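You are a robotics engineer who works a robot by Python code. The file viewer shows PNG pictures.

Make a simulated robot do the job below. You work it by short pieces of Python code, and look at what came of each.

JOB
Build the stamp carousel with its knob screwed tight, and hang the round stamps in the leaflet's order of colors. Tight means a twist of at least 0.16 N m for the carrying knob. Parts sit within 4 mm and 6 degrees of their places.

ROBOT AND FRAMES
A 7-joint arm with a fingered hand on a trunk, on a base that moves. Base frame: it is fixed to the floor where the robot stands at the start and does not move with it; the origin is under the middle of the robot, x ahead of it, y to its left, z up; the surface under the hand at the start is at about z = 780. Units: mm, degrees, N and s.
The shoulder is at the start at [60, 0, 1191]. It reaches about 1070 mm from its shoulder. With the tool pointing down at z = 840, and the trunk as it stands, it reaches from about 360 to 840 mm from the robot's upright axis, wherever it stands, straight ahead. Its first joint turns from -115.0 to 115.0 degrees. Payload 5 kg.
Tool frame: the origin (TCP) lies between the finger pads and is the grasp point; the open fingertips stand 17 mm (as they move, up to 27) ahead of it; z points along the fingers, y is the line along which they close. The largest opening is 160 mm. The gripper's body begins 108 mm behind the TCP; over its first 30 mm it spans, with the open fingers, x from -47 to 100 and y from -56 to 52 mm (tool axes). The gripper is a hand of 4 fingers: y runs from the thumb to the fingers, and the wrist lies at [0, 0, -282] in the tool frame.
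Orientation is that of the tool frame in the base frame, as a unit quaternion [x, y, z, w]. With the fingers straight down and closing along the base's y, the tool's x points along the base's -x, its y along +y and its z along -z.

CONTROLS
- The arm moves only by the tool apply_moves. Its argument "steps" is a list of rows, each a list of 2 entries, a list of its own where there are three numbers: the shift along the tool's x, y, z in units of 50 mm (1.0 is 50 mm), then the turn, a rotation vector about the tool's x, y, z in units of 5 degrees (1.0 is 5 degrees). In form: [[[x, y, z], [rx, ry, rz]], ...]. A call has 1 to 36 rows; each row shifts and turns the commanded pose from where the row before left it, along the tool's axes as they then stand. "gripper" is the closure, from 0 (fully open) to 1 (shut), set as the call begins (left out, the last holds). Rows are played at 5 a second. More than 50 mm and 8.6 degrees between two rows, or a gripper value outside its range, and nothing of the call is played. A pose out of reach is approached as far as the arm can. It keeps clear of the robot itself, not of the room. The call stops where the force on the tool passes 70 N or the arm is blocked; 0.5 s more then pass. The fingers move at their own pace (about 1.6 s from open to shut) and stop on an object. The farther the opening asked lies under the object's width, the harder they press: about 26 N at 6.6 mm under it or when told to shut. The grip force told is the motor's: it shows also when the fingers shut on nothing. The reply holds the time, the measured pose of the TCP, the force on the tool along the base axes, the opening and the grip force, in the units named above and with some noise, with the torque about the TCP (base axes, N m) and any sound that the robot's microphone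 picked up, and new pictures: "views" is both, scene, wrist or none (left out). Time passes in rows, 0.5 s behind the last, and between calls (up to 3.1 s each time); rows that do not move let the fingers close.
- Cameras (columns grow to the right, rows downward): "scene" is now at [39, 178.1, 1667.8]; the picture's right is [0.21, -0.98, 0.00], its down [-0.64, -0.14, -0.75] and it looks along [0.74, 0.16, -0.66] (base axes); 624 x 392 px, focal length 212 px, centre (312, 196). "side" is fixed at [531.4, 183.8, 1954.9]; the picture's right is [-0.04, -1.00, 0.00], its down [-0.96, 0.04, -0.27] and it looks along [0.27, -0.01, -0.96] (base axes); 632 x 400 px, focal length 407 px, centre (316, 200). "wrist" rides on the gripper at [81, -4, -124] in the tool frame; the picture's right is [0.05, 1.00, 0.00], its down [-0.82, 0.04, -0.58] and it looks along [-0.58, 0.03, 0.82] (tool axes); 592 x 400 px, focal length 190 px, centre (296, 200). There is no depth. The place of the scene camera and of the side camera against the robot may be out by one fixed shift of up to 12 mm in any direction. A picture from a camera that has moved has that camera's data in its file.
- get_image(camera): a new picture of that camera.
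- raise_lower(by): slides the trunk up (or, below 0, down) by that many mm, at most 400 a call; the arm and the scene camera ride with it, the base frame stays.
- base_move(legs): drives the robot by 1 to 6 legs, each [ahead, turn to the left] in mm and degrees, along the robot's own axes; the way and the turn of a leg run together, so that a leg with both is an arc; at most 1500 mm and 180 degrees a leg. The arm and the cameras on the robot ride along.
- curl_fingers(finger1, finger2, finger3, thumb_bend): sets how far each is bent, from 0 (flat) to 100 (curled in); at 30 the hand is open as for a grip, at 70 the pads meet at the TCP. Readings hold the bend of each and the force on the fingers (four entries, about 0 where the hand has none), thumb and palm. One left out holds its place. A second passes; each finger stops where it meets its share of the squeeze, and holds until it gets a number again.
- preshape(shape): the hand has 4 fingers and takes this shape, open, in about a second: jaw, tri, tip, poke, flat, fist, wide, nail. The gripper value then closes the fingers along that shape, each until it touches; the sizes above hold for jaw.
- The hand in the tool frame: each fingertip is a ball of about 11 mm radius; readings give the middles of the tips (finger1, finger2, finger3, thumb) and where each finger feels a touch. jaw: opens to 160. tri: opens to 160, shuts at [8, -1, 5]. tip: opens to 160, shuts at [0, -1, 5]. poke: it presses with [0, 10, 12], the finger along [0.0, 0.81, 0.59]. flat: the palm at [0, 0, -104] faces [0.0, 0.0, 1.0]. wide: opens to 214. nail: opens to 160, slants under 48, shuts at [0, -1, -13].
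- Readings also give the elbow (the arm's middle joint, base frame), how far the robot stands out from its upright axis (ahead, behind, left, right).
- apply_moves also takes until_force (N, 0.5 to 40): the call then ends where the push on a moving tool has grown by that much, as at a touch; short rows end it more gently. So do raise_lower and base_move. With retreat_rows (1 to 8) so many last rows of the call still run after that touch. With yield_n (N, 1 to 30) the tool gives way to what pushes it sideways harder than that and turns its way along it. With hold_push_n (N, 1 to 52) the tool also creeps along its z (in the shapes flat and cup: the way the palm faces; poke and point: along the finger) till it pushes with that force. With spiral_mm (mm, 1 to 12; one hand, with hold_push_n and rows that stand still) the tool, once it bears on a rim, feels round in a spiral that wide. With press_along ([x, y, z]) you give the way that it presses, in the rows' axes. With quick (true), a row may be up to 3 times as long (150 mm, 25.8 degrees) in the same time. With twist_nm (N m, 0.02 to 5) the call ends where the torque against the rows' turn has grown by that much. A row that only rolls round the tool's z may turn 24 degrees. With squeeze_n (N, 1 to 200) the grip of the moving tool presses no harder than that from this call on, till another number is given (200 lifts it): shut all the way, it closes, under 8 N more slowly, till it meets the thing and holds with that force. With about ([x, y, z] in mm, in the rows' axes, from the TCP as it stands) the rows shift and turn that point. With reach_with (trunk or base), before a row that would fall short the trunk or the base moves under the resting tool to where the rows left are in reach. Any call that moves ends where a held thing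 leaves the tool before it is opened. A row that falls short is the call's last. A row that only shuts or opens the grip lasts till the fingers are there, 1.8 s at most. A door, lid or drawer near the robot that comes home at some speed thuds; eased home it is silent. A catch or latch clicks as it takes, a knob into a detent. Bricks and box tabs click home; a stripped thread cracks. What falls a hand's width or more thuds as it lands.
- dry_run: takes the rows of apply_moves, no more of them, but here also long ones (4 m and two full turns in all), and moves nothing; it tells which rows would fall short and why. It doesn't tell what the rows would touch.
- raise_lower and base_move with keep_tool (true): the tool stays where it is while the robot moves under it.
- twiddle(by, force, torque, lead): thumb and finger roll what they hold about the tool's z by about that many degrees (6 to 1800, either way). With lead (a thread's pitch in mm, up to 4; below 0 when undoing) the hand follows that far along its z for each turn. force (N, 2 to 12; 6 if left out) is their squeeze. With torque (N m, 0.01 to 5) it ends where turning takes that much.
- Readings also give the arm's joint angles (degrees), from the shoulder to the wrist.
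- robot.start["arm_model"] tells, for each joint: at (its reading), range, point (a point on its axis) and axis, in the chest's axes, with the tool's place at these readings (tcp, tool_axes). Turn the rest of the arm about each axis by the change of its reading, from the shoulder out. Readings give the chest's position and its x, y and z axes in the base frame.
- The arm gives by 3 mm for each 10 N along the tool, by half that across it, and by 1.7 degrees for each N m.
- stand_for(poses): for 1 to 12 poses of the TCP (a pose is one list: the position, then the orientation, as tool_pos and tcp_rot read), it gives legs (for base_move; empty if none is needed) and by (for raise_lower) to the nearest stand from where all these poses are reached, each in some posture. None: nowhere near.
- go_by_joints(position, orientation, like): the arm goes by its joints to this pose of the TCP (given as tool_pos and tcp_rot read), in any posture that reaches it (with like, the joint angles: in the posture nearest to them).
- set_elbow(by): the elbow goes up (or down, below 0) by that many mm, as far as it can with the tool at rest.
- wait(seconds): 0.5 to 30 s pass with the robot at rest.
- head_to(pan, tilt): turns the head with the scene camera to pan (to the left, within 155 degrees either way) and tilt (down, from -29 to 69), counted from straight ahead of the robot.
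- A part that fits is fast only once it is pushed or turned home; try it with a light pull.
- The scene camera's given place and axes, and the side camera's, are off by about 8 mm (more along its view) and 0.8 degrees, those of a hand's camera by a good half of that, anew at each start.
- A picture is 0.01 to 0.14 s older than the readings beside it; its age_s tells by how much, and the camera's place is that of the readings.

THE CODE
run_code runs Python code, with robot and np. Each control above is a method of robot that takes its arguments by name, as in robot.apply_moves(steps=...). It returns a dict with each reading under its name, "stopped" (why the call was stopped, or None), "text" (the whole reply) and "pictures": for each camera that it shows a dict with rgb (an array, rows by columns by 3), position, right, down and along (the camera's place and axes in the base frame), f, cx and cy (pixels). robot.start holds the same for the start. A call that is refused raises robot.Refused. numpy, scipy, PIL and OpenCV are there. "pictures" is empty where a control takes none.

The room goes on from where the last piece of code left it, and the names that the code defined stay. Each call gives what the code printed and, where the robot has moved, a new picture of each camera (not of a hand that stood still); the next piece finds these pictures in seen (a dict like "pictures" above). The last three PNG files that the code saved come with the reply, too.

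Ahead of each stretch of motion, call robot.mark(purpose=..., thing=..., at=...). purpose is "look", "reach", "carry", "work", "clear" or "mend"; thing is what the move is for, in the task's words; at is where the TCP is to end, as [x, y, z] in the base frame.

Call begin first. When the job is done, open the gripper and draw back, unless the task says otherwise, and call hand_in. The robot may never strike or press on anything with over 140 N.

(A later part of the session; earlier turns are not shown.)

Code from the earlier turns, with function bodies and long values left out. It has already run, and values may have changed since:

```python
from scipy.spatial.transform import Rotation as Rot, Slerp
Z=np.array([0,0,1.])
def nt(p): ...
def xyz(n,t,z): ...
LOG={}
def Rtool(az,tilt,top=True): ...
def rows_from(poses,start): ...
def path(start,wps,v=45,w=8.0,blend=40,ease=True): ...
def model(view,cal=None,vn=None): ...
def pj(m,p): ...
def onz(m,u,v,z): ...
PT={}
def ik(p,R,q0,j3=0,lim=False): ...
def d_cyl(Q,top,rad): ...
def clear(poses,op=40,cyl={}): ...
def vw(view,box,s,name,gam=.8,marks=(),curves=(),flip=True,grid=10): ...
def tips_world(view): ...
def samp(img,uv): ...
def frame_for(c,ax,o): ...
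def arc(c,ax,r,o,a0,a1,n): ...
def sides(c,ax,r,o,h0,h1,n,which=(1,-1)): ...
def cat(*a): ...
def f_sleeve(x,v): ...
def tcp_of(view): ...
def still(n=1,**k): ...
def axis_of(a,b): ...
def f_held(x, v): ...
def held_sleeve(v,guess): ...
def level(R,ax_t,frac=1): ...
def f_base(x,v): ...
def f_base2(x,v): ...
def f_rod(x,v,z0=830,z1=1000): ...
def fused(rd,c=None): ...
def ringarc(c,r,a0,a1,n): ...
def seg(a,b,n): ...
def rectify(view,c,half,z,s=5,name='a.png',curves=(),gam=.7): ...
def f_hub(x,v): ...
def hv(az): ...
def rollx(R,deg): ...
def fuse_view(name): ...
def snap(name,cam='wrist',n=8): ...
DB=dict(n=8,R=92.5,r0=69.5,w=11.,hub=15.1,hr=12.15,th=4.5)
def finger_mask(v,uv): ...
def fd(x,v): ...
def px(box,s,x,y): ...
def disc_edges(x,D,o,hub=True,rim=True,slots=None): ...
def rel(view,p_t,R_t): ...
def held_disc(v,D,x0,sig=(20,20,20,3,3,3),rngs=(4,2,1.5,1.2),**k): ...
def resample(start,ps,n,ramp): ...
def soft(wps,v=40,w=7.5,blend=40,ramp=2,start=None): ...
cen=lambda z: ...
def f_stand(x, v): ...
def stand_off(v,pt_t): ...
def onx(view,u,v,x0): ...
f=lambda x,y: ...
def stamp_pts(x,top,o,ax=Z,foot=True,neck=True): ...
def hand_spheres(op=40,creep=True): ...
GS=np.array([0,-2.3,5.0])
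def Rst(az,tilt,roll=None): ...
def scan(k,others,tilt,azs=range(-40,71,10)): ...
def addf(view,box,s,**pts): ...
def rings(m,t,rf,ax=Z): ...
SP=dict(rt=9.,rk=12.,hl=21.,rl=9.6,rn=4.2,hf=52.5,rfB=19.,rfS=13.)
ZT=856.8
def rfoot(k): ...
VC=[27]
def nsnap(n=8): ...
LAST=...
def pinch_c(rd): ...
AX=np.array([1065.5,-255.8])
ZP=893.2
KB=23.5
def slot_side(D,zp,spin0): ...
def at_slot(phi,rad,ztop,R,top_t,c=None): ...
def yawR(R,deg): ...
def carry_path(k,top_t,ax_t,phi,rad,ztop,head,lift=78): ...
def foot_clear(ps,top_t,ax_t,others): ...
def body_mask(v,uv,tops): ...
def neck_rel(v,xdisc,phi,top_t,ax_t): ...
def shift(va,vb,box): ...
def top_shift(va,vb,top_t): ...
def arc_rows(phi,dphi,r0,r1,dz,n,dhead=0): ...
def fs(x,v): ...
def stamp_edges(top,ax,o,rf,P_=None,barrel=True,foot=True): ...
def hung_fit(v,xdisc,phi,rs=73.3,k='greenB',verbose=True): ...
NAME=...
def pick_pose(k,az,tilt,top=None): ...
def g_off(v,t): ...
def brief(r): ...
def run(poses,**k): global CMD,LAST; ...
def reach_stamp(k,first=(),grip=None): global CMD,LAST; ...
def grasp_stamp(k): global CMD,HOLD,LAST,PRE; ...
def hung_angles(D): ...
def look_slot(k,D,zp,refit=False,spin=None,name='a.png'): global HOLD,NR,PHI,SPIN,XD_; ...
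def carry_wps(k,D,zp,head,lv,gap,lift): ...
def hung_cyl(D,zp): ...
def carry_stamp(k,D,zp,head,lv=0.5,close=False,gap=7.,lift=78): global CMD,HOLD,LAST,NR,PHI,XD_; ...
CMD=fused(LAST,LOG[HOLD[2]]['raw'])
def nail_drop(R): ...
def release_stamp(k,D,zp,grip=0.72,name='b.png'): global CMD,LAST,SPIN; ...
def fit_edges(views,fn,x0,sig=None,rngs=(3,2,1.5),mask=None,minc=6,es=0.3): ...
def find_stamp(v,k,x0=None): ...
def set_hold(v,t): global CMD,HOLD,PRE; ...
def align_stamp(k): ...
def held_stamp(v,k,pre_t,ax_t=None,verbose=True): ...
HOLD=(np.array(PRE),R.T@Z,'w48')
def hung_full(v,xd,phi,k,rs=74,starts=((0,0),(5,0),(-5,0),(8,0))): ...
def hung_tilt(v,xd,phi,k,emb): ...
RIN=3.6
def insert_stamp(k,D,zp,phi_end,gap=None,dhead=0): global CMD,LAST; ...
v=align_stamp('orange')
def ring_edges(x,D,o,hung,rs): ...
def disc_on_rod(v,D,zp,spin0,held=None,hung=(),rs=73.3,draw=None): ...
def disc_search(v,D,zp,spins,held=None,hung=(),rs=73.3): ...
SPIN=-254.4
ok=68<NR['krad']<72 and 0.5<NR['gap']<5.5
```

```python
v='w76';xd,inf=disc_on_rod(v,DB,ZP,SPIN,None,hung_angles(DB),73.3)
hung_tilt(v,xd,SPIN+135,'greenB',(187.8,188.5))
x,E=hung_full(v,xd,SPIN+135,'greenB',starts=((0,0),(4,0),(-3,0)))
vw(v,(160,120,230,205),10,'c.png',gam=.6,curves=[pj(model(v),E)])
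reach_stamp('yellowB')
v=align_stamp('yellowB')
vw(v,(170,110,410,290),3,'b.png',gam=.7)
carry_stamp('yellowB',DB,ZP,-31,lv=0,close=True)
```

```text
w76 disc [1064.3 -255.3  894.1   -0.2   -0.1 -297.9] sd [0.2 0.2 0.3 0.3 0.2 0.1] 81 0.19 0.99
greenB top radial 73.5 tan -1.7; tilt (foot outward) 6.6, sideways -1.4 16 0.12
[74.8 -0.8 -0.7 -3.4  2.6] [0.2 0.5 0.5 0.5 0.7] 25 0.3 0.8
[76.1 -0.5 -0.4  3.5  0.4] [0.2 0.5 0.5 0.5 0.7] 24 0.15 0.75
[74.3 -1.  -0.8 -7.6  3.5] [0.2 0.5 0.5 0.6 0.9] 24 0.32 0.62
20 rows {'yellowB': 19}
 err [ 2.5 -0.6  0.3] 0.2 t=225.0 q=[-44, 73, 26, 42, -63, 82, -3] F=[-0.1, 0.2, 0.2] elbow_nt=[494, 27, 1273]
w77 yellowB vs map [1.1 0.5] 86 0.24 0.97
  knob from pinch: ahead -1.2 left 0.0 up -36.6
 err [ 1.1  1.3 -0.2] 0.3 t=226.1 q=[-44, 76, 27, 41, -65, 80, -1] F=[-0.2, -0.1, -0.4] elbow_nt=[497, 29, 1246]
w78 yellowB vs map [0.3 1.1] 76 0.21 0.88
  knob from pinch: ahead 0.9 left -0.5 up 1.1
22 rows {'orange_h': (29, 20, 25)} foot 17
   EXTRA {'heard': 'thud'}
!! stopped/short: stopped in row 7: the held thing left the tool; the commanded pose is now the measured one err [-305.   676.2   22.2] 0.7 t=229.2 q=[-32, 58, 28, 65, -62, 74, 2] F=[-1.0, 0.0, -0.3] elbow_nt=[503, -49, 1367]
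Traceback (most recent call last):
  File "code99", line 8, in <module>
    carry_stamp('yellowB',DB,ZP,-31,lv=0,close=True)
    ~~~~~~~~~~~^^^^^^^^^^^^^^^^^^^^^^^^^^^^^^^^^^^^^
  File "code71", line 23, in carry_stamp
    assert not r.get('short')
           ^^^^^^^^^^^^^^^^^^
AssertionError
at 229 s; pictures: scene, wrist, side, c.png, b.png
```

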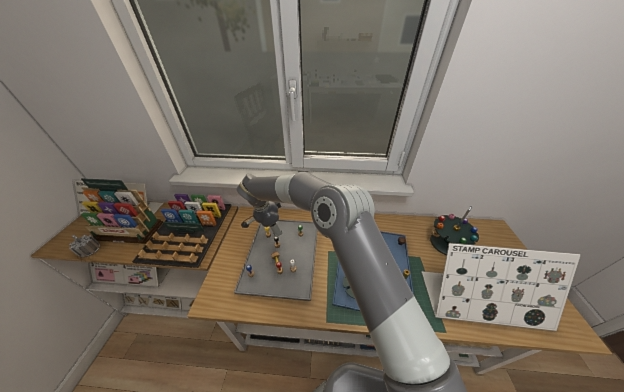

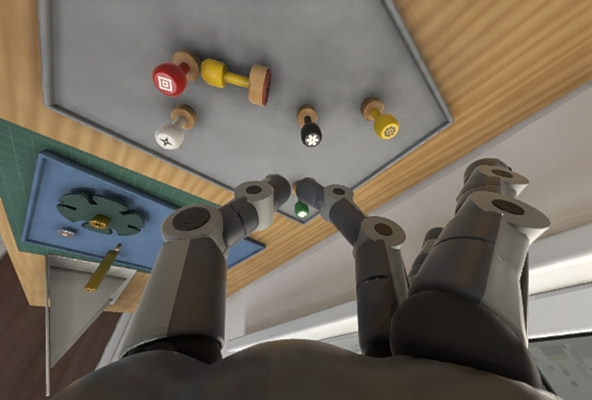

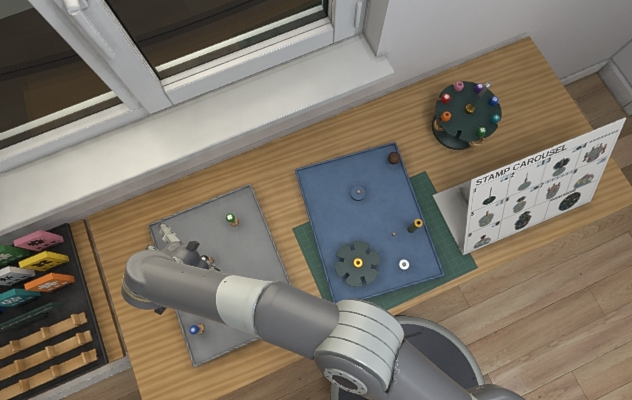

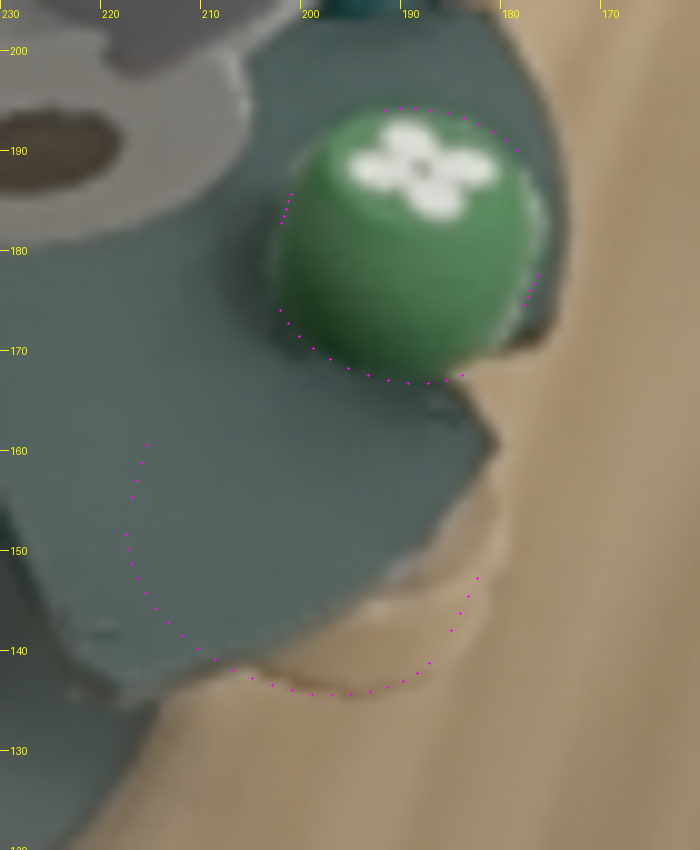

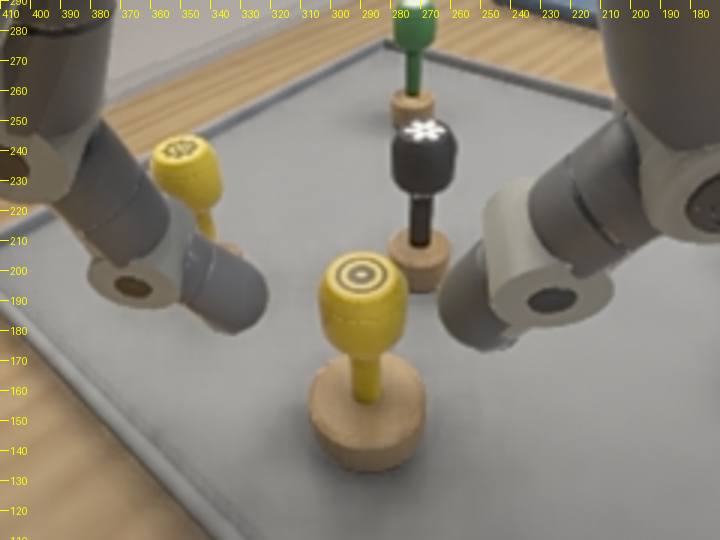

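```python
print(LAST['text'])
v=nsnap(16);snap('s_fall','side',10);snap('c_fall','scene',10)
vw(v,(130,20,420,170),4.2,'a.png',gam=.8)
vw('s_fall',(140,180,310,370),5,'b.png',gam=.8)
for k in ['white','redS','black','yellowS','greenS','blueS']:
    print(k,pj(model(v),np.array([*PT[k][:2],ZT])).round(1))
```

```text
time_s: 229.2
tool_pos: [661.8, 475.2, 941.5]
tcp_rot: [0.268, 0.957, 0.009, 0.111]
ft_force: [-1.0, 0.0, -0.3]
torque: [-0.01, 0.01, -0.01]
gripper_width: 4.1
gripper_force: 0.0
shape: tip
bend: [3.0, 69.0, 2.0, 69.0]
finger forces: [0.0, 0.0, 0.0, 0.0, 0.0, 0.1]
fingertips: [[29.4, 124.5, -14.3], [0.3, 11.5, 6.2], [-29.8, 124.4, -14.7], [0.6, -14.2, 3.7]]
joint angles: [-32.4, 58.1, 28.4, 65.1, -62.0, 73.8, 2.1]
elbow: [486.6, 137.6, 1367.3]
joints allow a turn about the tool's z of: [230.0, -170.0]
trunk travel left (down, up): [-800.0, 190.0]
robot x, y, heading: [198.9, -140.4, 13.3]
stands out: [713.0, 302.0, 618.0, 345.0]
chest position: [199.9, -137.4, 1191.2]
chest axes: [[0.9731, 0.2305, -0.0004], [-0.2305, 0.9731, -0.0008], [0.0002, 0.0009, 1.0]]
head pan, tilt: [12.3, 41.0]
heard: thud
stopped in row 7: the held thing left the tool; the commanded pose is now the measured one
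white [165.1 141. ]
redS [165.6  82.2]
black [312.  137.6]
yellowS [389.3 130.2]
greenS [302.1 213.6]
blueS [ 183.3 -210.4]
at 229 s; pictures: a.png, b.png
```

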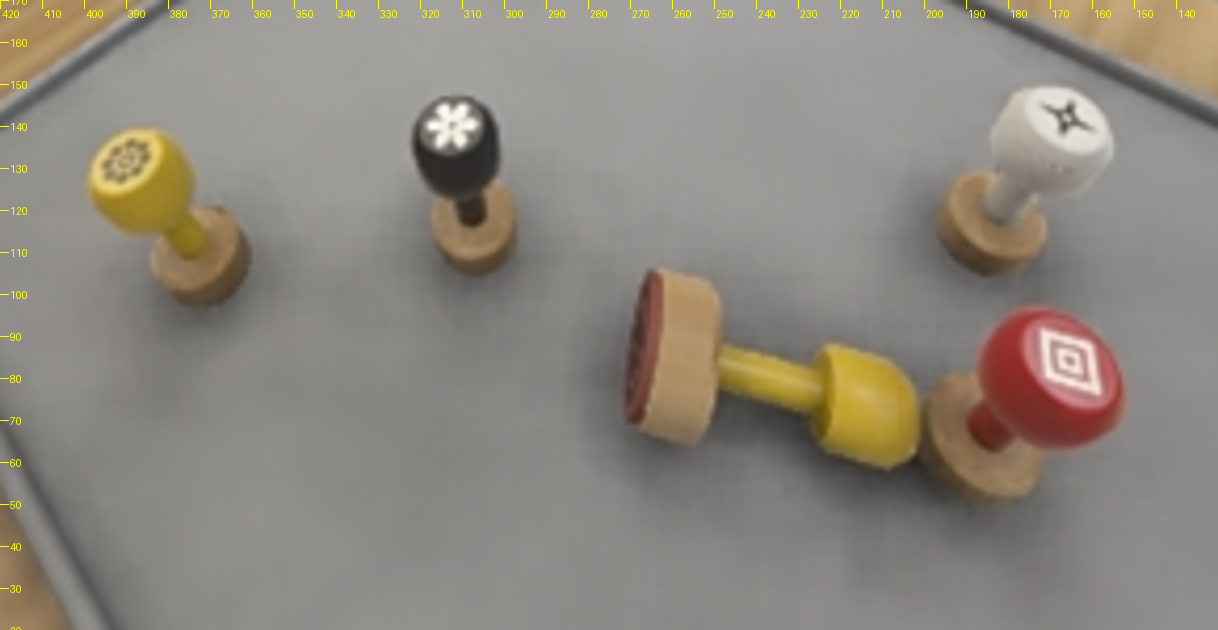

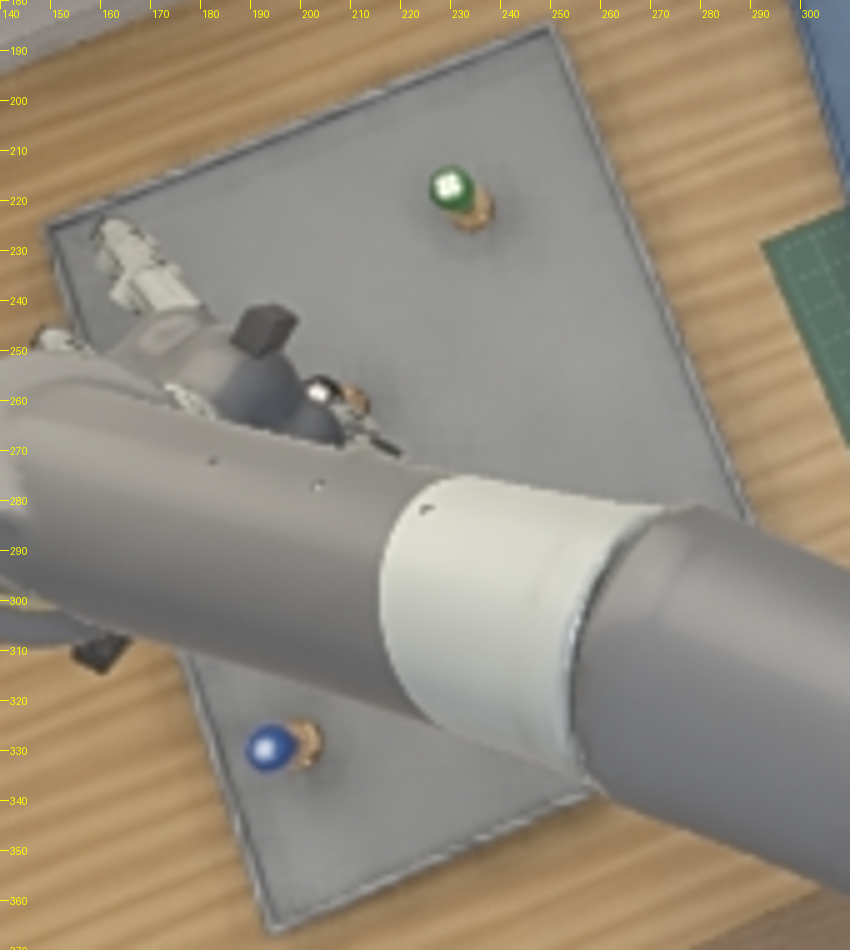

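```python
v='w%d'%VC[0];vF=v;m=model(v)
for k in ['white','redS','black','yellowS']:
    t=find_stamp(v,k)
ZF=ZT-71.5
f0=onz(m,252,85,ZF+17.5);k0=onz(m,214,73,ZF+12);print(f0,k0)
def lying(x,v):
    ax=hv(x[3])*np.cos(np.radians(x[4]))+Z*np.sin(np.radians(x[4]));top=np.array(x[:3]);o=model(v)[0]
    return cat(sides(top,ax,SP['rk'],o,-17,-8,5),sides(top,ax,SP['rn'],o,-50,-27,8),sides(top,ax,18.7,o,-67,-57,5),arc(top-ax*69,ax,18.7,o,-80,80,14),arc(top-ax*54.3,ax,18.2,o,-80,80,14),arc(top-ax*1.5,ax,9.5,o,-70,70,8),arc(top-ax*22,ax,10.5,o,-70,70,8))
u=k0-f0;az=np.degrees(np.arctan2(u[1],u[0]));print(az)
t0=k0+hv(az)*11
x,sd,inf=fit_edges([v],lying,[t0[0],t0[1],ZF+10.5,az,-8],sig=[5,5,1,8,1.5],rngs=(4,3,2,1.3),minc=5);print(x.round(1),sd.round(1),inf['n'],inf['med'],inf['inl'])
XL=x
vw(v,(150,40,290,120),8.5,'a.png',gam=.8,curves=[pj(m,lying(x,v)[0])]+[pj(m,stamp_edges([*PT['redS'][:2],ZT],Z,m[0],13)[0])])
ax=hv(x[3])*np.cos(np.radians(x[4]))+Z*np.sin(np.radians(x[4]))
for k in ['white','redS','black','yellowS','blueS','greenS']:
    d=PT[k]-x[:3];print(k,'along u %.0f, left of u %.0f'%(d@hv(x[3]),d@hv(x[3]+90)))
```

```text
w79 white vs map [ 1.6 -0.9] 75 0.31 0.76
w79 redS vs map [ 0.9 -2.1] 78 0.19 0.87
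w79 black vs map [ 4.1 -1.2] 82 0.12 0.95
w79 yellowS vs map [3.  0.6] 83 0.19 0.95
[614.11  457.406 802.8  ] [585.746 427.374 797.3  ]
-133.36414235955056
[ 579.   419.5  796.6 -130.3  -10.8] [0.2 0.4 0.8 0.3 0.7] 74 0.2551769230143873 0.8918918918918919
white along u 30, left of u 55
redS along u 15, left of u -3
black along u -122, left of u 25
yellowS along u -203, left of u 1
blueS along u -22, left of u -124
greenS along u -142, left of u 156
at 229 s; pictures: a.png
```

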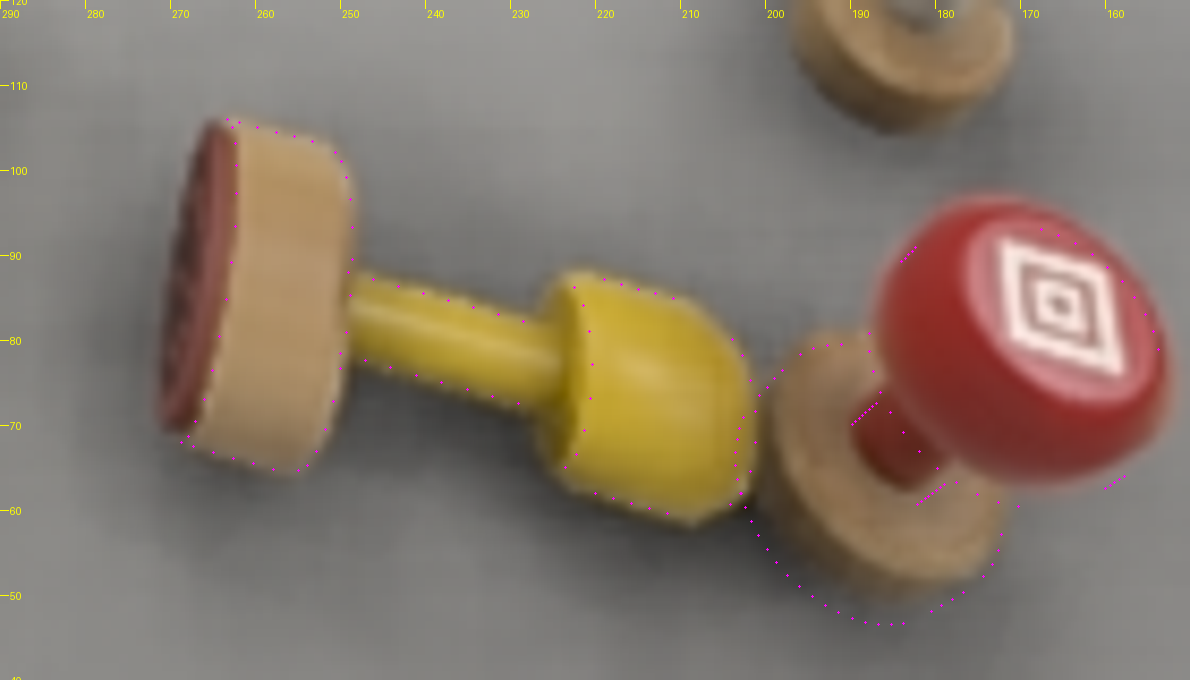

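```python
ms=model('s_fall')
TR=[onz(ms,u_,v_,792) for u_,v_ in((250,185),(303,320),(194,366),(149,225))];print(np.round(TR))
print([np.round(nt(t)) for t in TR])
for j in robot.start['arm_model']['joints'] if 'joints' in robot.start['arm_model'] else []: print(j)
print(robot.start['arm_model'] if 'joints' not in robot.start['arm_model'] else '')
SM=['white','redS','black','yellowS','blueS','greenS']
ax=hv(XL[3])*np.cos(np.radians(8))-Z*np.sin(np.radians(8))
FC=XL[:3]-ax*61.5;print('foot centre',FC)
def Rtop(az,tilt,roll=3): return Rot.from_rotvec(hv(az)*np.radians(-roll)).as_matrix()@Rtool(az,tilt,True)
for tilt in(0,8,15):
    R=Rtop(50,tilt);p=FC-R@GS
    print(tilt,'y',R[:,1].round(2),clear([(p+Z*h,R) for h in(60,30,0)],58,{s:(PT[s],12) for s in SM}))
    q,e,pts=ik(p,R,[-32,58,28,65,-62,74,100],10);print(np.round(q),e)
```

```text
[[902. 382. 792.]
 [510. 236. 792.]
 [405. 529. 792.]
 [792. 675. 792.]]
[array([979.,  29., 792.]), array([561.,  35., 792.]), array([569., 345., 792.]), array([983., 341., 792.])]
{'at': [3.57, 15.74, 6.17, 106.2, -20.7, 68.28, -105.32], 'range': [[-112.0, 112.0], [-18.0, 155.0], [-147.0, 147.0], [2.0, 147.0], [-164.0, 164.0], [-164.0, 164.0], [-172.0, 172.0]], 'point': [[59.9, -0.1, -99.9], [59.9, -0.1, 0.1], [91.4, -2.0, 111.8], [202.7, -4.8, 361.8], [330.3, 1.5, 329.0], [557.0, 15.0, 188.0], [557.0, 15.0, 118.0]], 'axis': [[0.0, 0.0001, -1.0], [0.0623, 0.9981, 0.0001], [0.2707, -0.017, 0.9625], [-0.0413, 0.9987, 0.0292], [0.848, 0.0505, -0.5275], [0.229, 0.8352, -0.5], [0.0002, 0.0001, -1.0]], 'slides': [False, False, False, False, False, False, False], 'tcp': [557.0, 15.0, -93.7], 'tool_axes': [[-1.0, 0.0, -0.0002], [0.0, 1.0, 0.0001], [0.0002, 0.0001, -1.0]]}
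foot centre [618.362 465.925 805.126]
0 y [ 0.76 -0.64  0.05] {'white': (39, 2, 22), 'redS': (59, 2, 23), 'black': (32, 2, 14), 'blueS': (36, 2, 9), 'greenS': (36, 2, 11)}
[-41.  66.  10.  65. -32.  60.  92.] 3.7957939329448903e-13
8 y [ 0.76 -0.64  0.05] {'white': (29, 2, 22), 'redS': (50, 2, 23), 'black': (38, 2, 14), 'blueS': (32, 2, 9), 'greenS': (39, 2, 11)}
[-41.  61.  10.  76. -33.  44. 103.] 2.823565376505396e-13
15 y [ 0.76 -0.64  0.05] {'white': (21, 2, 22), 'redS': (43, 2, 23), 'black': (39, 1, 0), 'blueS': (29, 2, 9), 'greenS': (41, 2, 11)}
[-41.  58.  10.  84. -39.  31. 116.] 1.5079549405577568e-12
at 229 s; pictures: none, as the robot has not moved
```

```python
CMD=fused(LAST)
RF=Rtop(50,5);pF=FC+Z*1.0-RF@GS
robot.mark(purpose='mend',thing='fallen big yellow stamp: take it by its foot',at=pF.round().tolist())
ps=soft([(pF+Z*100,RF),(pF+Z*38,RF)],v=30,w=8.2,blend=25,ramp=1)
CY={s:(PT[s],12) for s in SM}
print(len(ps),clear(ps,58,CY));dr=robot.dry_run(steps=rows_from(ps+[(pF,RF)],CMD));print(dr['text']);assert 'every row' in dr['text']
assert min(b[0] for b in clear(ps,58,CY).values())>12
r=run(ps,gripper=0.63)
v=nsnap(12);m=model(v);print(r['fingertips'])
x,sd,inf=fit_edges([v],lying,[*XL[:2],ZF+11,XL[3],-8],sig=[4,4,.7,4,1],rngs=(4,3,2,1.3),minc=5,mask=finger_mask);print(x.round(1),sd.round(1),inf['n'],inf['med'],inf['inl'])
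vw(v,(200,100,390,260),6,'a.png',gam=.8,curves=[pj(m,lying(x,v)[0])],flip=False)
```

```text
15 {'white': (46, 14, 26), 'redS': (58, 14, 7), 'black': (39, 13, 0), 'blueS': (47, 14, 9), 'greenS': (40, 14, 11)}
every row is in reach
fingertips at the last pose, as now bent (base frame): [[732.0, 407.0, 834.0], [629.0, 457.0, 806.0], [694.0, 361.0, 829.0], [609.0, 474.0, 807.0]]
 err [-0.3  0.5  0.9] 0.1 t=232.7 q=[-35, 60, 19, 74, -42, 55, 102] F=[0.4, -0.6, -0.3] elbow_nt=[503, -36, 1353]
[[29.9, 125.2, -14.8], [-0.1, 40.0, 5.8], [-30.0, 123.3, -15.3], [0.2, -41.3, 4.0]]
[ 576.2  420.6  796.2 -131.    -9.4] [0.4 0.4 0.6 0.2 0.4] 75 0.2631993835019839 0.8666666666666667
at 233 s; pictures: scene, wrist, side, a.png
```

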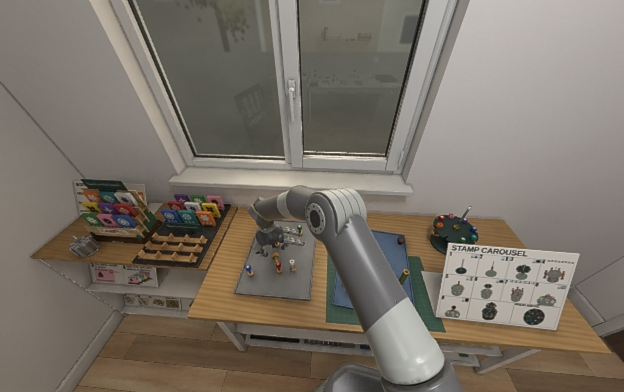

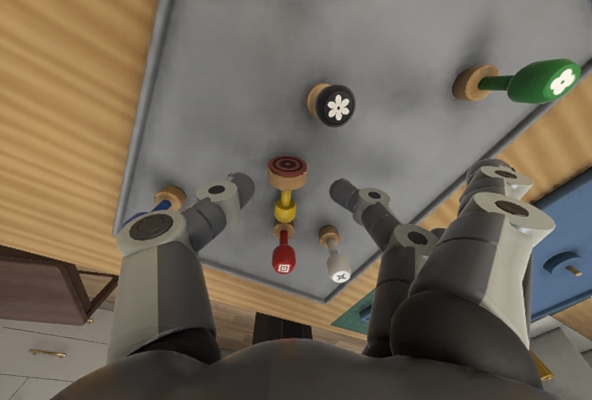

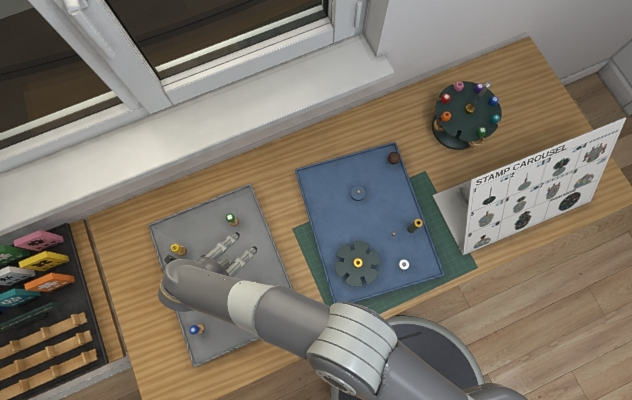

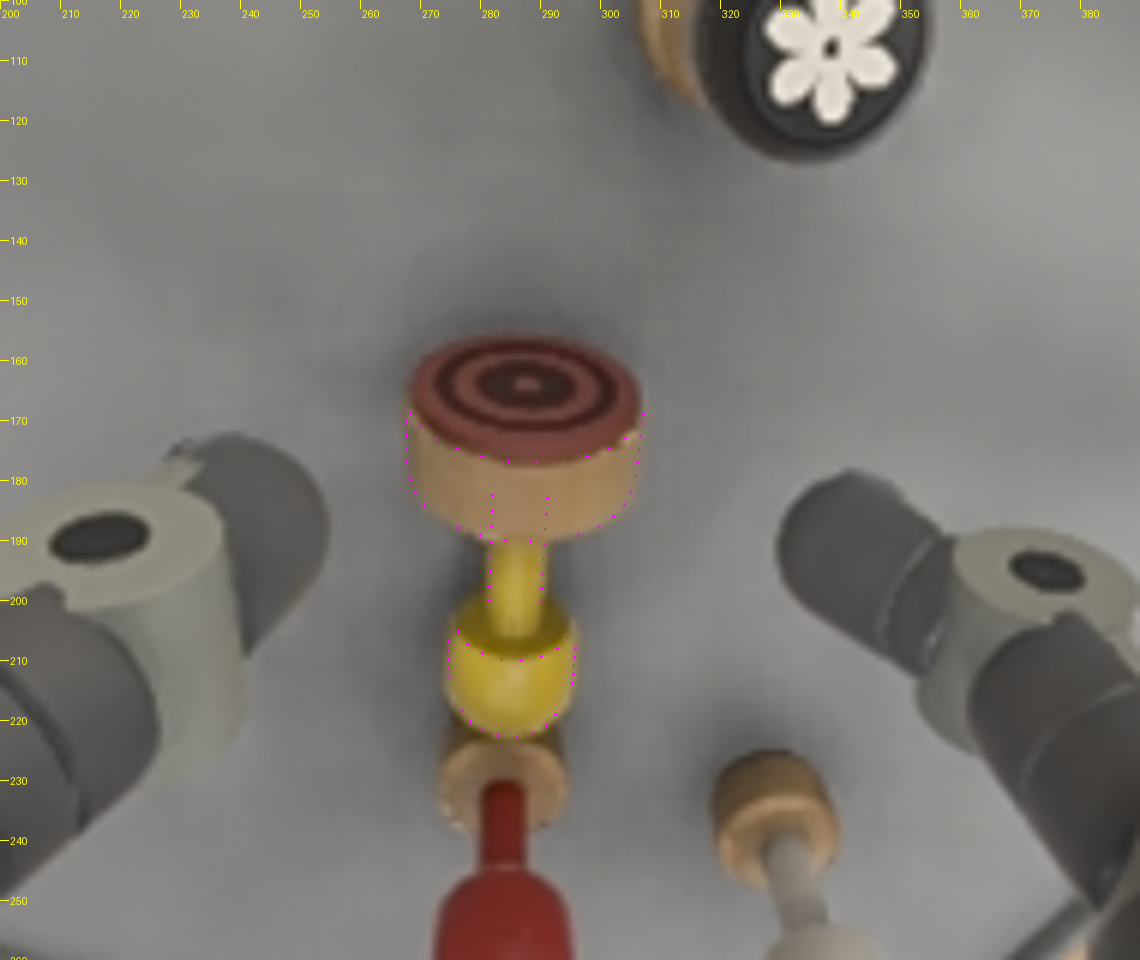

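```python
XL=x;vL=v
def ly_ax(x): return hv(x[3])*np.cos(np.radians(x[4]))+Z*np.sin(np.radians(x[4]))
FC=XL[:3]-ly_ax(XL)*61.5;print(FC)
def rim_d(Q):
    out=[]
    for a,b in((TR[0],TR[1]),(TR[1],TR[2]),(TR[2],TR[3]),(TR[3],TR[0])):
        t=np.clip((Q-a)@(b-a)/((b-a)@(b-a)),0,1);d=Q-a-t[:,None]*(b-a);out.append(np.hypot(np.maximum(np.linalg.norm(d[:,:2],axis=1)-3,0),np.maximum(d[:,2]-1,0)))
    return np.min(out,0)
Sx,Sr=hand_spheres(44,False);res=[]
for fx in range(660,761,10):
  for fy in range(340,461,10):
    for u in range(-100,-39,10):
        F=np.array([fx,fy,805.]);K=F+hv(u)*52;K[2]=800
        R=Rtop(u+180,45,5);p=K-R@GS
        Q=np.vstack([p-R[:,2]*h+Sx@R.T for h in(0,25,50)]);S3=np.tile(Sr,3)
        c=min((d_cyl(Q,PT[s],13)-S3).min() for s in SM);cr=(rim_d(Q)-S3).min();ck=min(rim_d(np.array([K+hv(u)*9-Z*20,F-Z*20])))
        R2=Rtop(u+180,5);Q2=F-R2@GS+hand_spheres(58,True)[0]@R2.T;S2=hand_spheres(58,True)[1];c2=min(min((d_cyl(Q2,PT[s],13)-S2).min() for s in SM),(rim_d(Q2)-S2).min()+12)
        if ck>22:res.append((min(c,cr+14,c2,22)-.02*np.hypot(fx-616,fy-466),fx,fy,u,round(c),round(cr),round(ck),round(c2)))
res.sort(reverse=True)
for z_ in res[:14]:print(z_)
```

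```text
[616.011 466.381 806.273]
(np.float64(12.01973941355012), 740, 350, -80, 97, 1, 23, 20)
(np.float64(11.195591540875736), 710, 340, -80, 87, 0, 24, 17)
(np.float64(10.236394430940571), 760, 360, -70, 80, 6, 26, 14)
(np.float64(9.520193797565163), 760, 360, -80, 87, -1, 26, 21)
(np.float64(8.779110040123152), 730, 350, -80, 95, -2, 27, 15)
(np.float64(7.946811130475192), 700, 340, -80, 80, -3, 26, 16)
(np.float64(7.580043076365847), 760, 450, -40, 10, 17, 57, 16)
(np.float64(6.345365527666785), 750, 360, -80, 87, -4, 25, 18)
(np.float64(5.945468892565595), 760, 460, -50, 9, 17, 62, 15)
(np.float64(5.617612398546705), 720, 350, -80, 89, -5, 24, 10)
(np.float64(5.117093076246022), 760, 440, -40, 8, 10, 48, 18)
(np.float64(4.989265921265834), 750, 360, -70, 79, 2, 26, 8)
(np.float64(4.802985832043564), 690, 340, -80, 73, -6, 23, 10)
(np.float64(4.399636755773423), 740, 350, -90, 92, -6, 23, 16)
at 233 s; pictures: none, as the robot has not moved
```

```python
BL=[onz(ms,u_,v_,793) for u_,v_ in((296,168),(336,305))];print([np.round(nt(t)) for t in BL],[np.round(nt(onz(ms,u_,v_,783))) for u_,v_ in((293,227),(337,331))])
NK=XL[:3]-ly_ax(XL)*38.7
RN=Rtop(XL[3]+180,-5,0);GT=np.array([0.2,-1.5,5])
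pN,RNc=rel(vL,NK-RN@GT,RN)
ps=soft([(pN+Z*26,RNc),(pN+Z*1.0,RNc)],v=12,w=5,blend=8,ramp=1)
print(len(ps),NK.round(1),clear(ps,45,CY))
robot.mark(purpose='mend',thing='fallen big yellow stamp: take it by its neck',at=pN.round().tolist())
assert min(b[0] for b in clear(ps,45,CY).values())>6
r=run(ps[:-3],gripper=0.70)
r=run(ps[-3:],until_force=2.5)
v=nsnap(12);m=model(v);print(r['fingertips'],r['finger forces'])
x,sd,inf=fit_edges([v],lying,XL,sig=[3,3,.7,3,1],rngs=(3,2,1.3),minc=5,mask=finger_mask);print(x.round(1),sd.round(1),inf['n'],inf['med'],inf['inl'])
p,R=tcp_of(v);print('neck in tool frame',(R.T@(x[:3]-ly_ax(x)*38.7-p)).round(1))
vw(v,(220,130,370,250),7,'a.png',gam=.8,curves=[pj(m,lying(x,v)[0])],flip=False)
```

```text
[array([ 973., -117.,  793.]), array([562., -64., 793.])] [array([812., -40., 783.]), array([498., -38., 783.])]
6 [601.3 449.4 802.5] {'white': (21, 5, 22), 'redS': (36, 3, 6), 'black': (41, 0, 0), 'blueS': (31, 4, 9), 'greenS': (41, 0, 11)}
 err [-1.2  0.4  0.3] 0.3 t=233.7 q=[-34, 64, 21, 68, -40, 66, 94] F=[0.2, 0.5, 0.3] elbow_nt=[514, -39, 1324]
 err [ 0.5  0.4 -0.6] 0.2 t=235.1 q=[-33, 67, 22, 66, -42, 66, 94] F=[-0.6, -0.2, 0.1] elbow_nt=[523, -36, 1306]
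[[30.0, 124.6, -14.5], [0.1, 34.2, 5.9], [-30.0, 123.0, -13.6], [0.6, -36.7, 4.8]] [0.0, 0.0, 0.0, 0.0, 0.1, 0.0]
[ 576.6  421.2  796.8 -131.5   -9.6] [0.4 0.5 0.5 0.2 0.3] 62 0.29373725474736123 0.8387096774193549
neck in tool frame [ 1.1 -2.2  4.9]
at 235 s; pictures: scene, wrist, side, a.png
```

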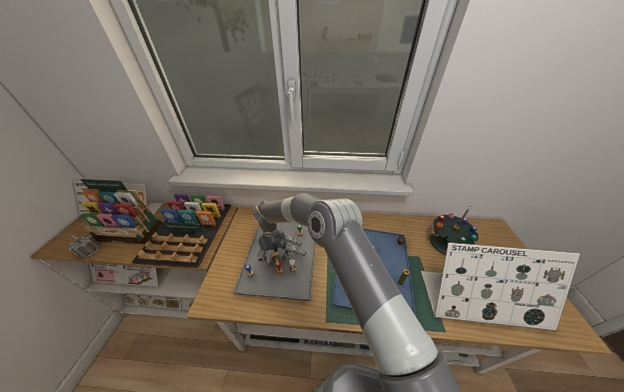

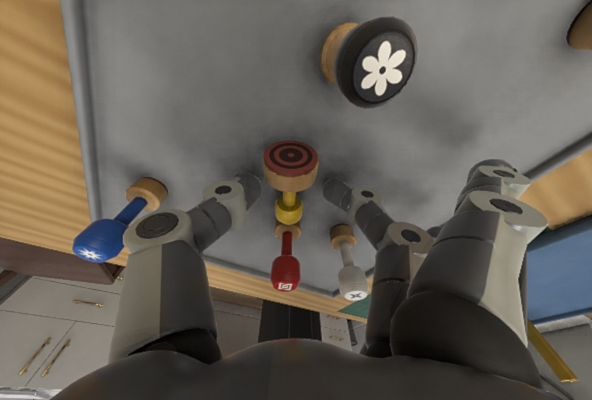

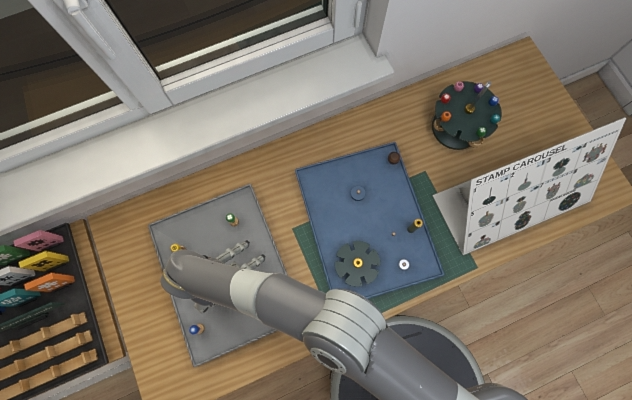

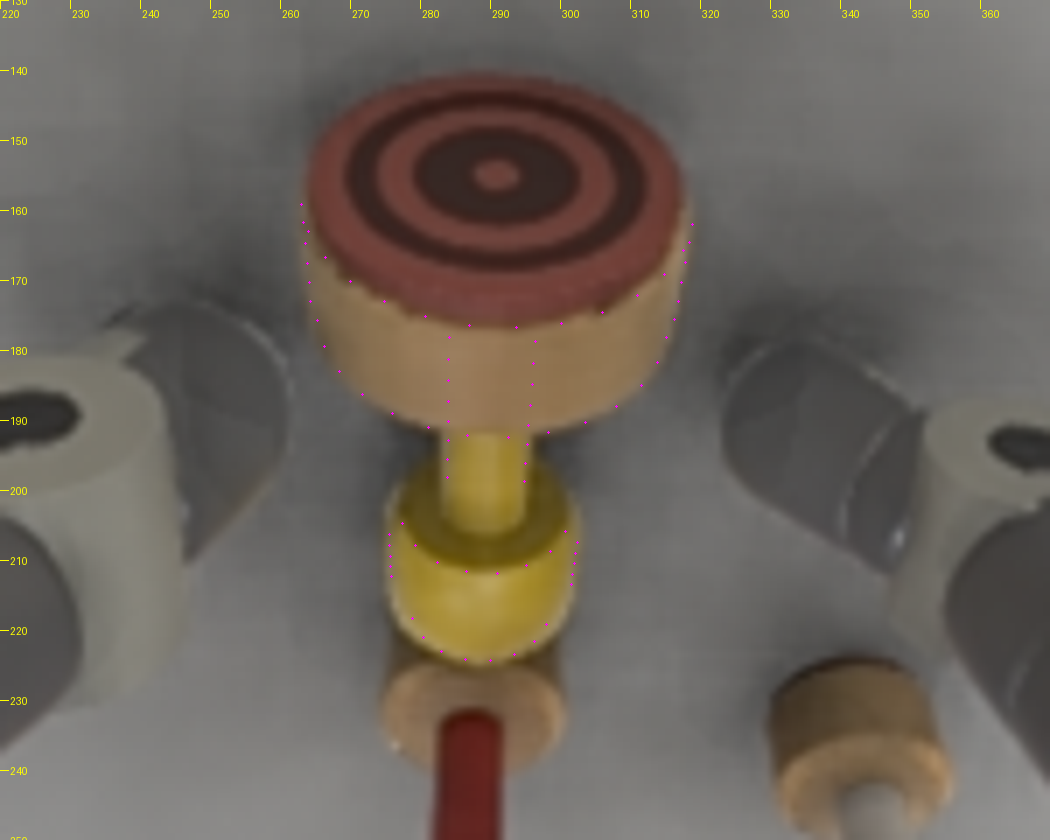

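```python
XL=x
r=still(2,gripper=1.0,squeeze_n=9)
print(r['fingertips'],r['finger forces'],r['gripper_width'],r['bend'])
v=nsnap(12);m=model(v)
x,sd,inf=fit_edges([v],lying,XL,sig=[3,3,1.5,3,2],rngs=(3,2,1.3),minc=5,mask=finger_mask);print(x.round(1),sd.round(1),inf['n'],inf['med'],inf['inl'])
p,R=tcp_of(v);print('neck in tool frame',(R.T@(x[:3]-ly_ax(x)*38.7-p)).round(1))
vw(v,(220,130,370,250),7,'a.png',gam=.8,curves=[pj(m,lying(x,v)[0])],flip=False)
```

```text
err [ 0.4  0.7 -0.9] 0.2 t=237.8 q=[-33, 67, 22, 66, -42, 66, 94] F=[-0.5, -0.4, -0.7] elbow_nt=[523, -36, 1306]
[[30.7, 107.8, -1.2], [0.1, 10.4, 6.1], [-30.6, 104.6, 0.8], [-0.3, -16.7, 3.6]] [0.1, 8.2, 0.0, 0.0, 8.2, 0.0] 6.5 [16.0, 70.0, 18.0, 67.0]
[ 575.   419.2  797.1 -131.5   -7. ] [0.5 0.7 0.7 0.3 0.4] 36 0.2839953487033102 0.8333333333333334
neck in tool frame [-1.3 -1.9  6.4]
at 238 s; pictures: scene, wrist, side, a.png
```

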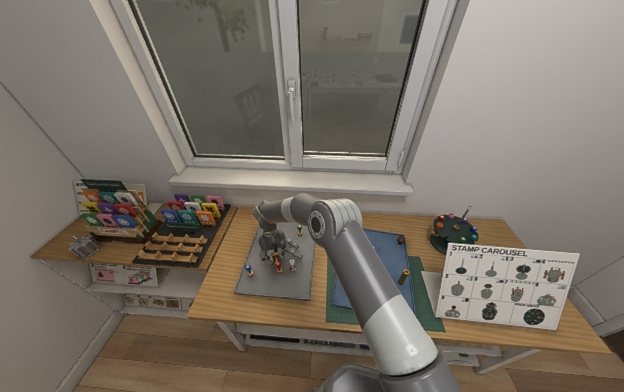

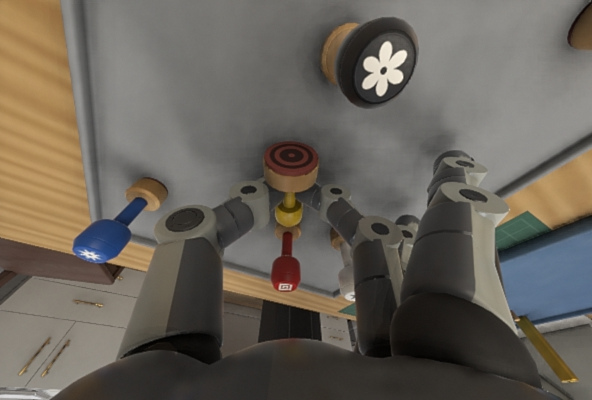

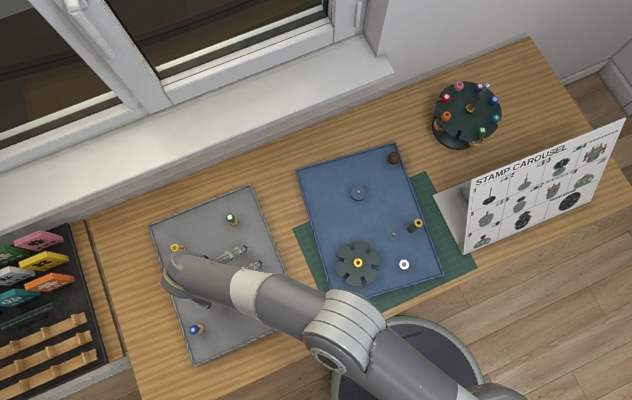

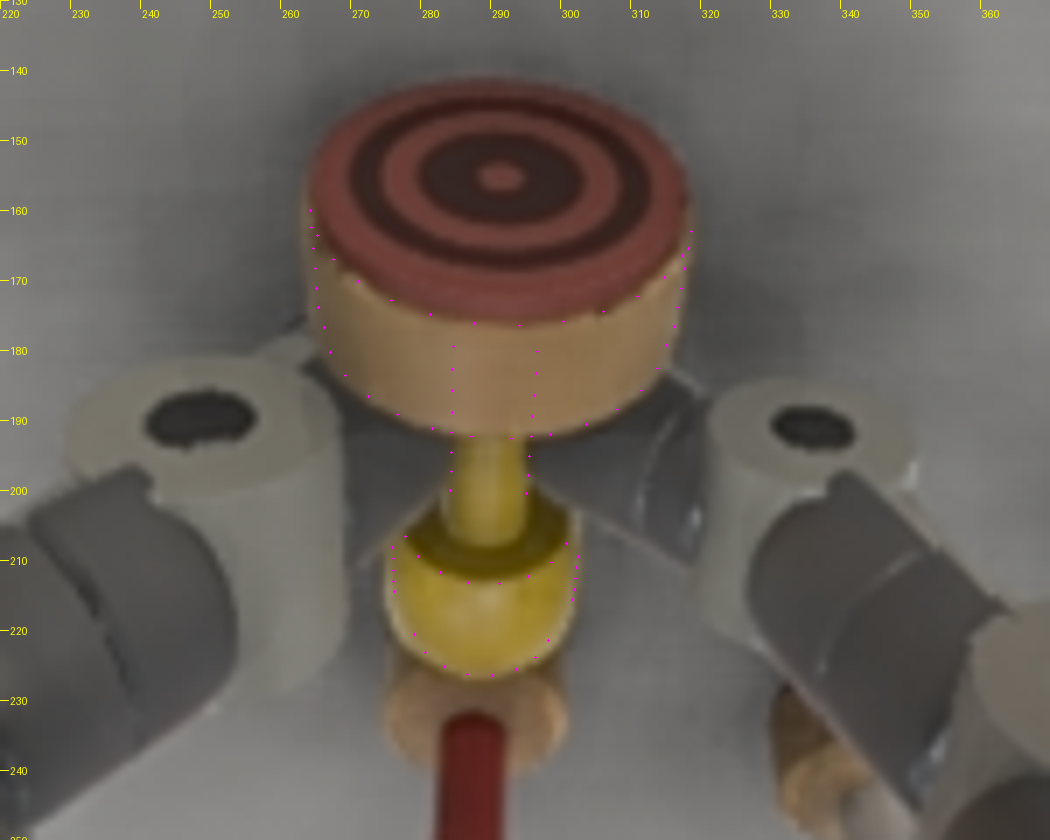

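```python
vH=v;p,R=tcp_of(v);CMD=fused(LAST,LOG[v]['raw']);p0,R0=CMD
axT=R.T@ly_ax([0,0,0,-131.5,-8]);GT=np.array([0.,-2,5])
K1=xyz(790,-28,781.5+17);R1=Rtop(111,-3,0)
def P_(k,R): return (np.array(k,float)-R@GT,R)
k0=p0+R0@GT
wps=[(p0+Z*8+hv(50)*3,R0),P_([k0[0]+30,k0[1]+3,k0[2]+17],Rtop(52,-5,0)),P_([700,410,k0[2]+18],Rtop(68,-5,0)),P_([738,310,k0[2]+18],Rtop(102,-4,0)),P_(K1+Z*19,R1),P_(K1+Z*7,R1)]
ps=soft(wps,v=20,w=5,blend=14,ramp=2)
print(len(ps),clear(ps,10,CY))
def stamp_sph(p,R): return np.array([p+R@(GT+axT*h) for h in(32,24,-22)]),np.array([11,12,19.5])
w=[]
for p_,R_ in ps[2:]:
    Q,S_=stamp_sph(p_,R_);Sx,Sr=hand_spheres(10,True);Qh=p_+Sx@R_.T
    w.append((round(min((d_cyl(Q,PT[s],13)-S_).min() for s in SM)),round((rim_d(Q)-S_).min()),round((rim_d(Qh)-Sr).min())))
print(w)
dr=robot.dry_run(steps=rows_from(ps,CMD));print(dr['text'])
```

```text
18 {'white': (24, 0, 22), 'redS': (31, 0, 6), 'black': (30, 4, 7), 'blueS': (38, 0, 9), 'greenS': (-5, 5, 18)}
[(10, 122, 45), (7, 114, 38), (14, 97, 32), (25, 81, 24), (41, 63, 20), (46, 47, 19), (46, 32, 20), (48, 19, 24), (53, 13, 21), (60, 13, 17), (69, 18, 13), (82, 12, 14), (98, 12, 15), (116, 19, 19), (122, 21, 18), (122, 19, 16)]
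every row is in reach
fingertips at the last pose, as now bent (base frame): [[838.0, 329.0, 810.0], [757.0, 265.0, 805.0], [855.0, 271.0, 812.0], [732.0, 256.0, 807.0]]
at 238 s; pictures: scene, wrist, side
```

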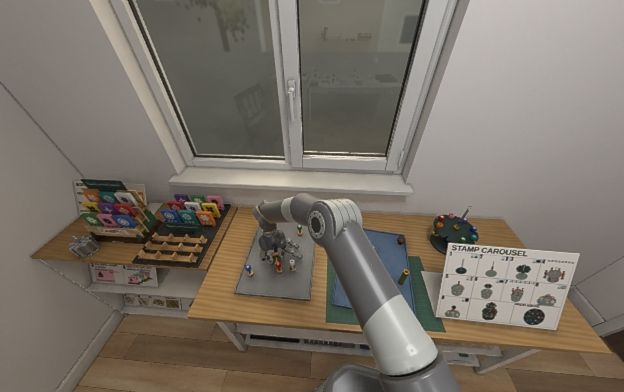

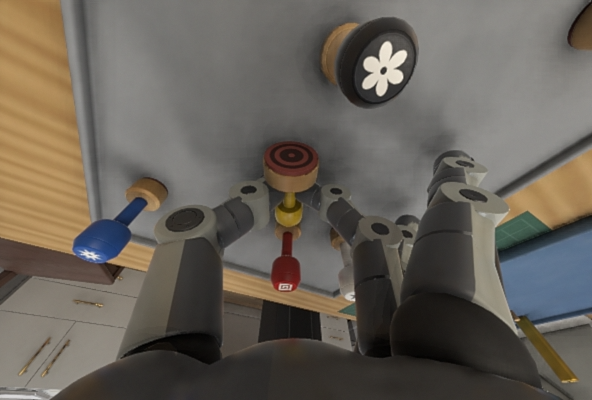

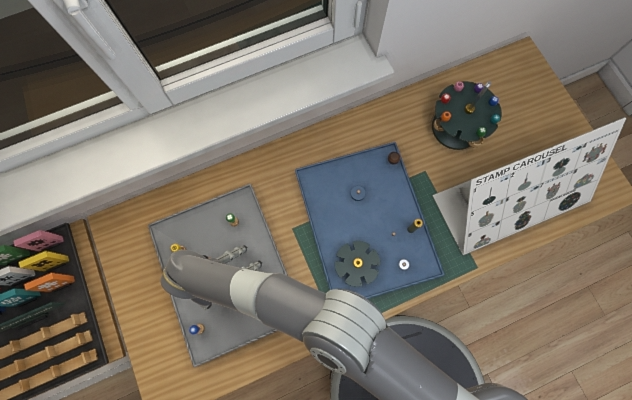

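```python
best=None
for x1,y1,h1 in((670,410,48),(680,400,48),(675,400,55),(665,415,52)):
  for x2,y2,h2 in((705,330,68),(715,325,75),(700,340,62),(710,320,82)):
    wps=[(p0+Z*8+hv(50)*3,R0),P_([k0[0]+26,k0[1]+0,k0[2]+17],Rtop(49,-5,0)),P_([x1,y1,k0[2]+18],Rtop(h1,-5,0)),P_([x2,y2,k0[2]+18],Rtop(h2,-4,0)),P_(K1+Z*19,R1),P_(K1+Z*7,R1)]
    ps=soft(wps,v=20,w=5,blend=14,ramp=2);dn=path(CMD,wps,5,2,14,False)
    c=min(b[0] for b in clear(dn,10,CY).values());cs=min(min((d_cyl(stamp_sph(*q)[0],PT[s],13)-stamp_sph(*q)[1]).min() for s in SM if s!='redS') for q in dn)
    if best is None or min(c,cs)>best[0]:best=(min(c,cs),c,cs,(x1,y1,h1,x2,y2,h2),ps)
print(best[:4]);ps=best[4];assert best[0]>12
dr=robot.dry_run(steps=rows_from(ps,CMD));assert 'every row' in dr['text']
robot.mark(purpose='mend',thing='fallen big yellow stamp: to the free strip between the trays',at=ps[-1][0].round().tolist())
r=run(ps)
print(r['fingertips'],r['finger forces'],r['gripper_width'],r['bend'])
v=nsnap(12);m=model(v)
print(shift(vH,v,(275,140,305,170)))
vw(v,(220,130,370,250),7,'a.png',gam=.8,flip=False)
```

```text
(np.float64(14.555455063646505), 20, np.float64(14.555455063646505), (675, 400, 55, 710, 320, 82))
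 err [-0.4  1.1  1.4] 0.3 t=242.0 q=[-8, 61, 28, 83, -53, 55, 28] F=[0.4, 0.5, 0.3] elbow_nt=[548, -189, 1348]
[[29.6, 95.4, 4.0], [0.1, 10.4, 6.1], [-30.2, 107.9, -1.2], [-0.3, -16.7, 3.6]] [0.0, 8.2, 0.1, 0.0, 8.1, 0.1] 6.5 [27.0, 70.0, 15.0, 67.0]
(array([ 0.05, -0.02], dtype=float32), 0.98)
at 242 s; pictures: scene, wrist, side, a.png
```

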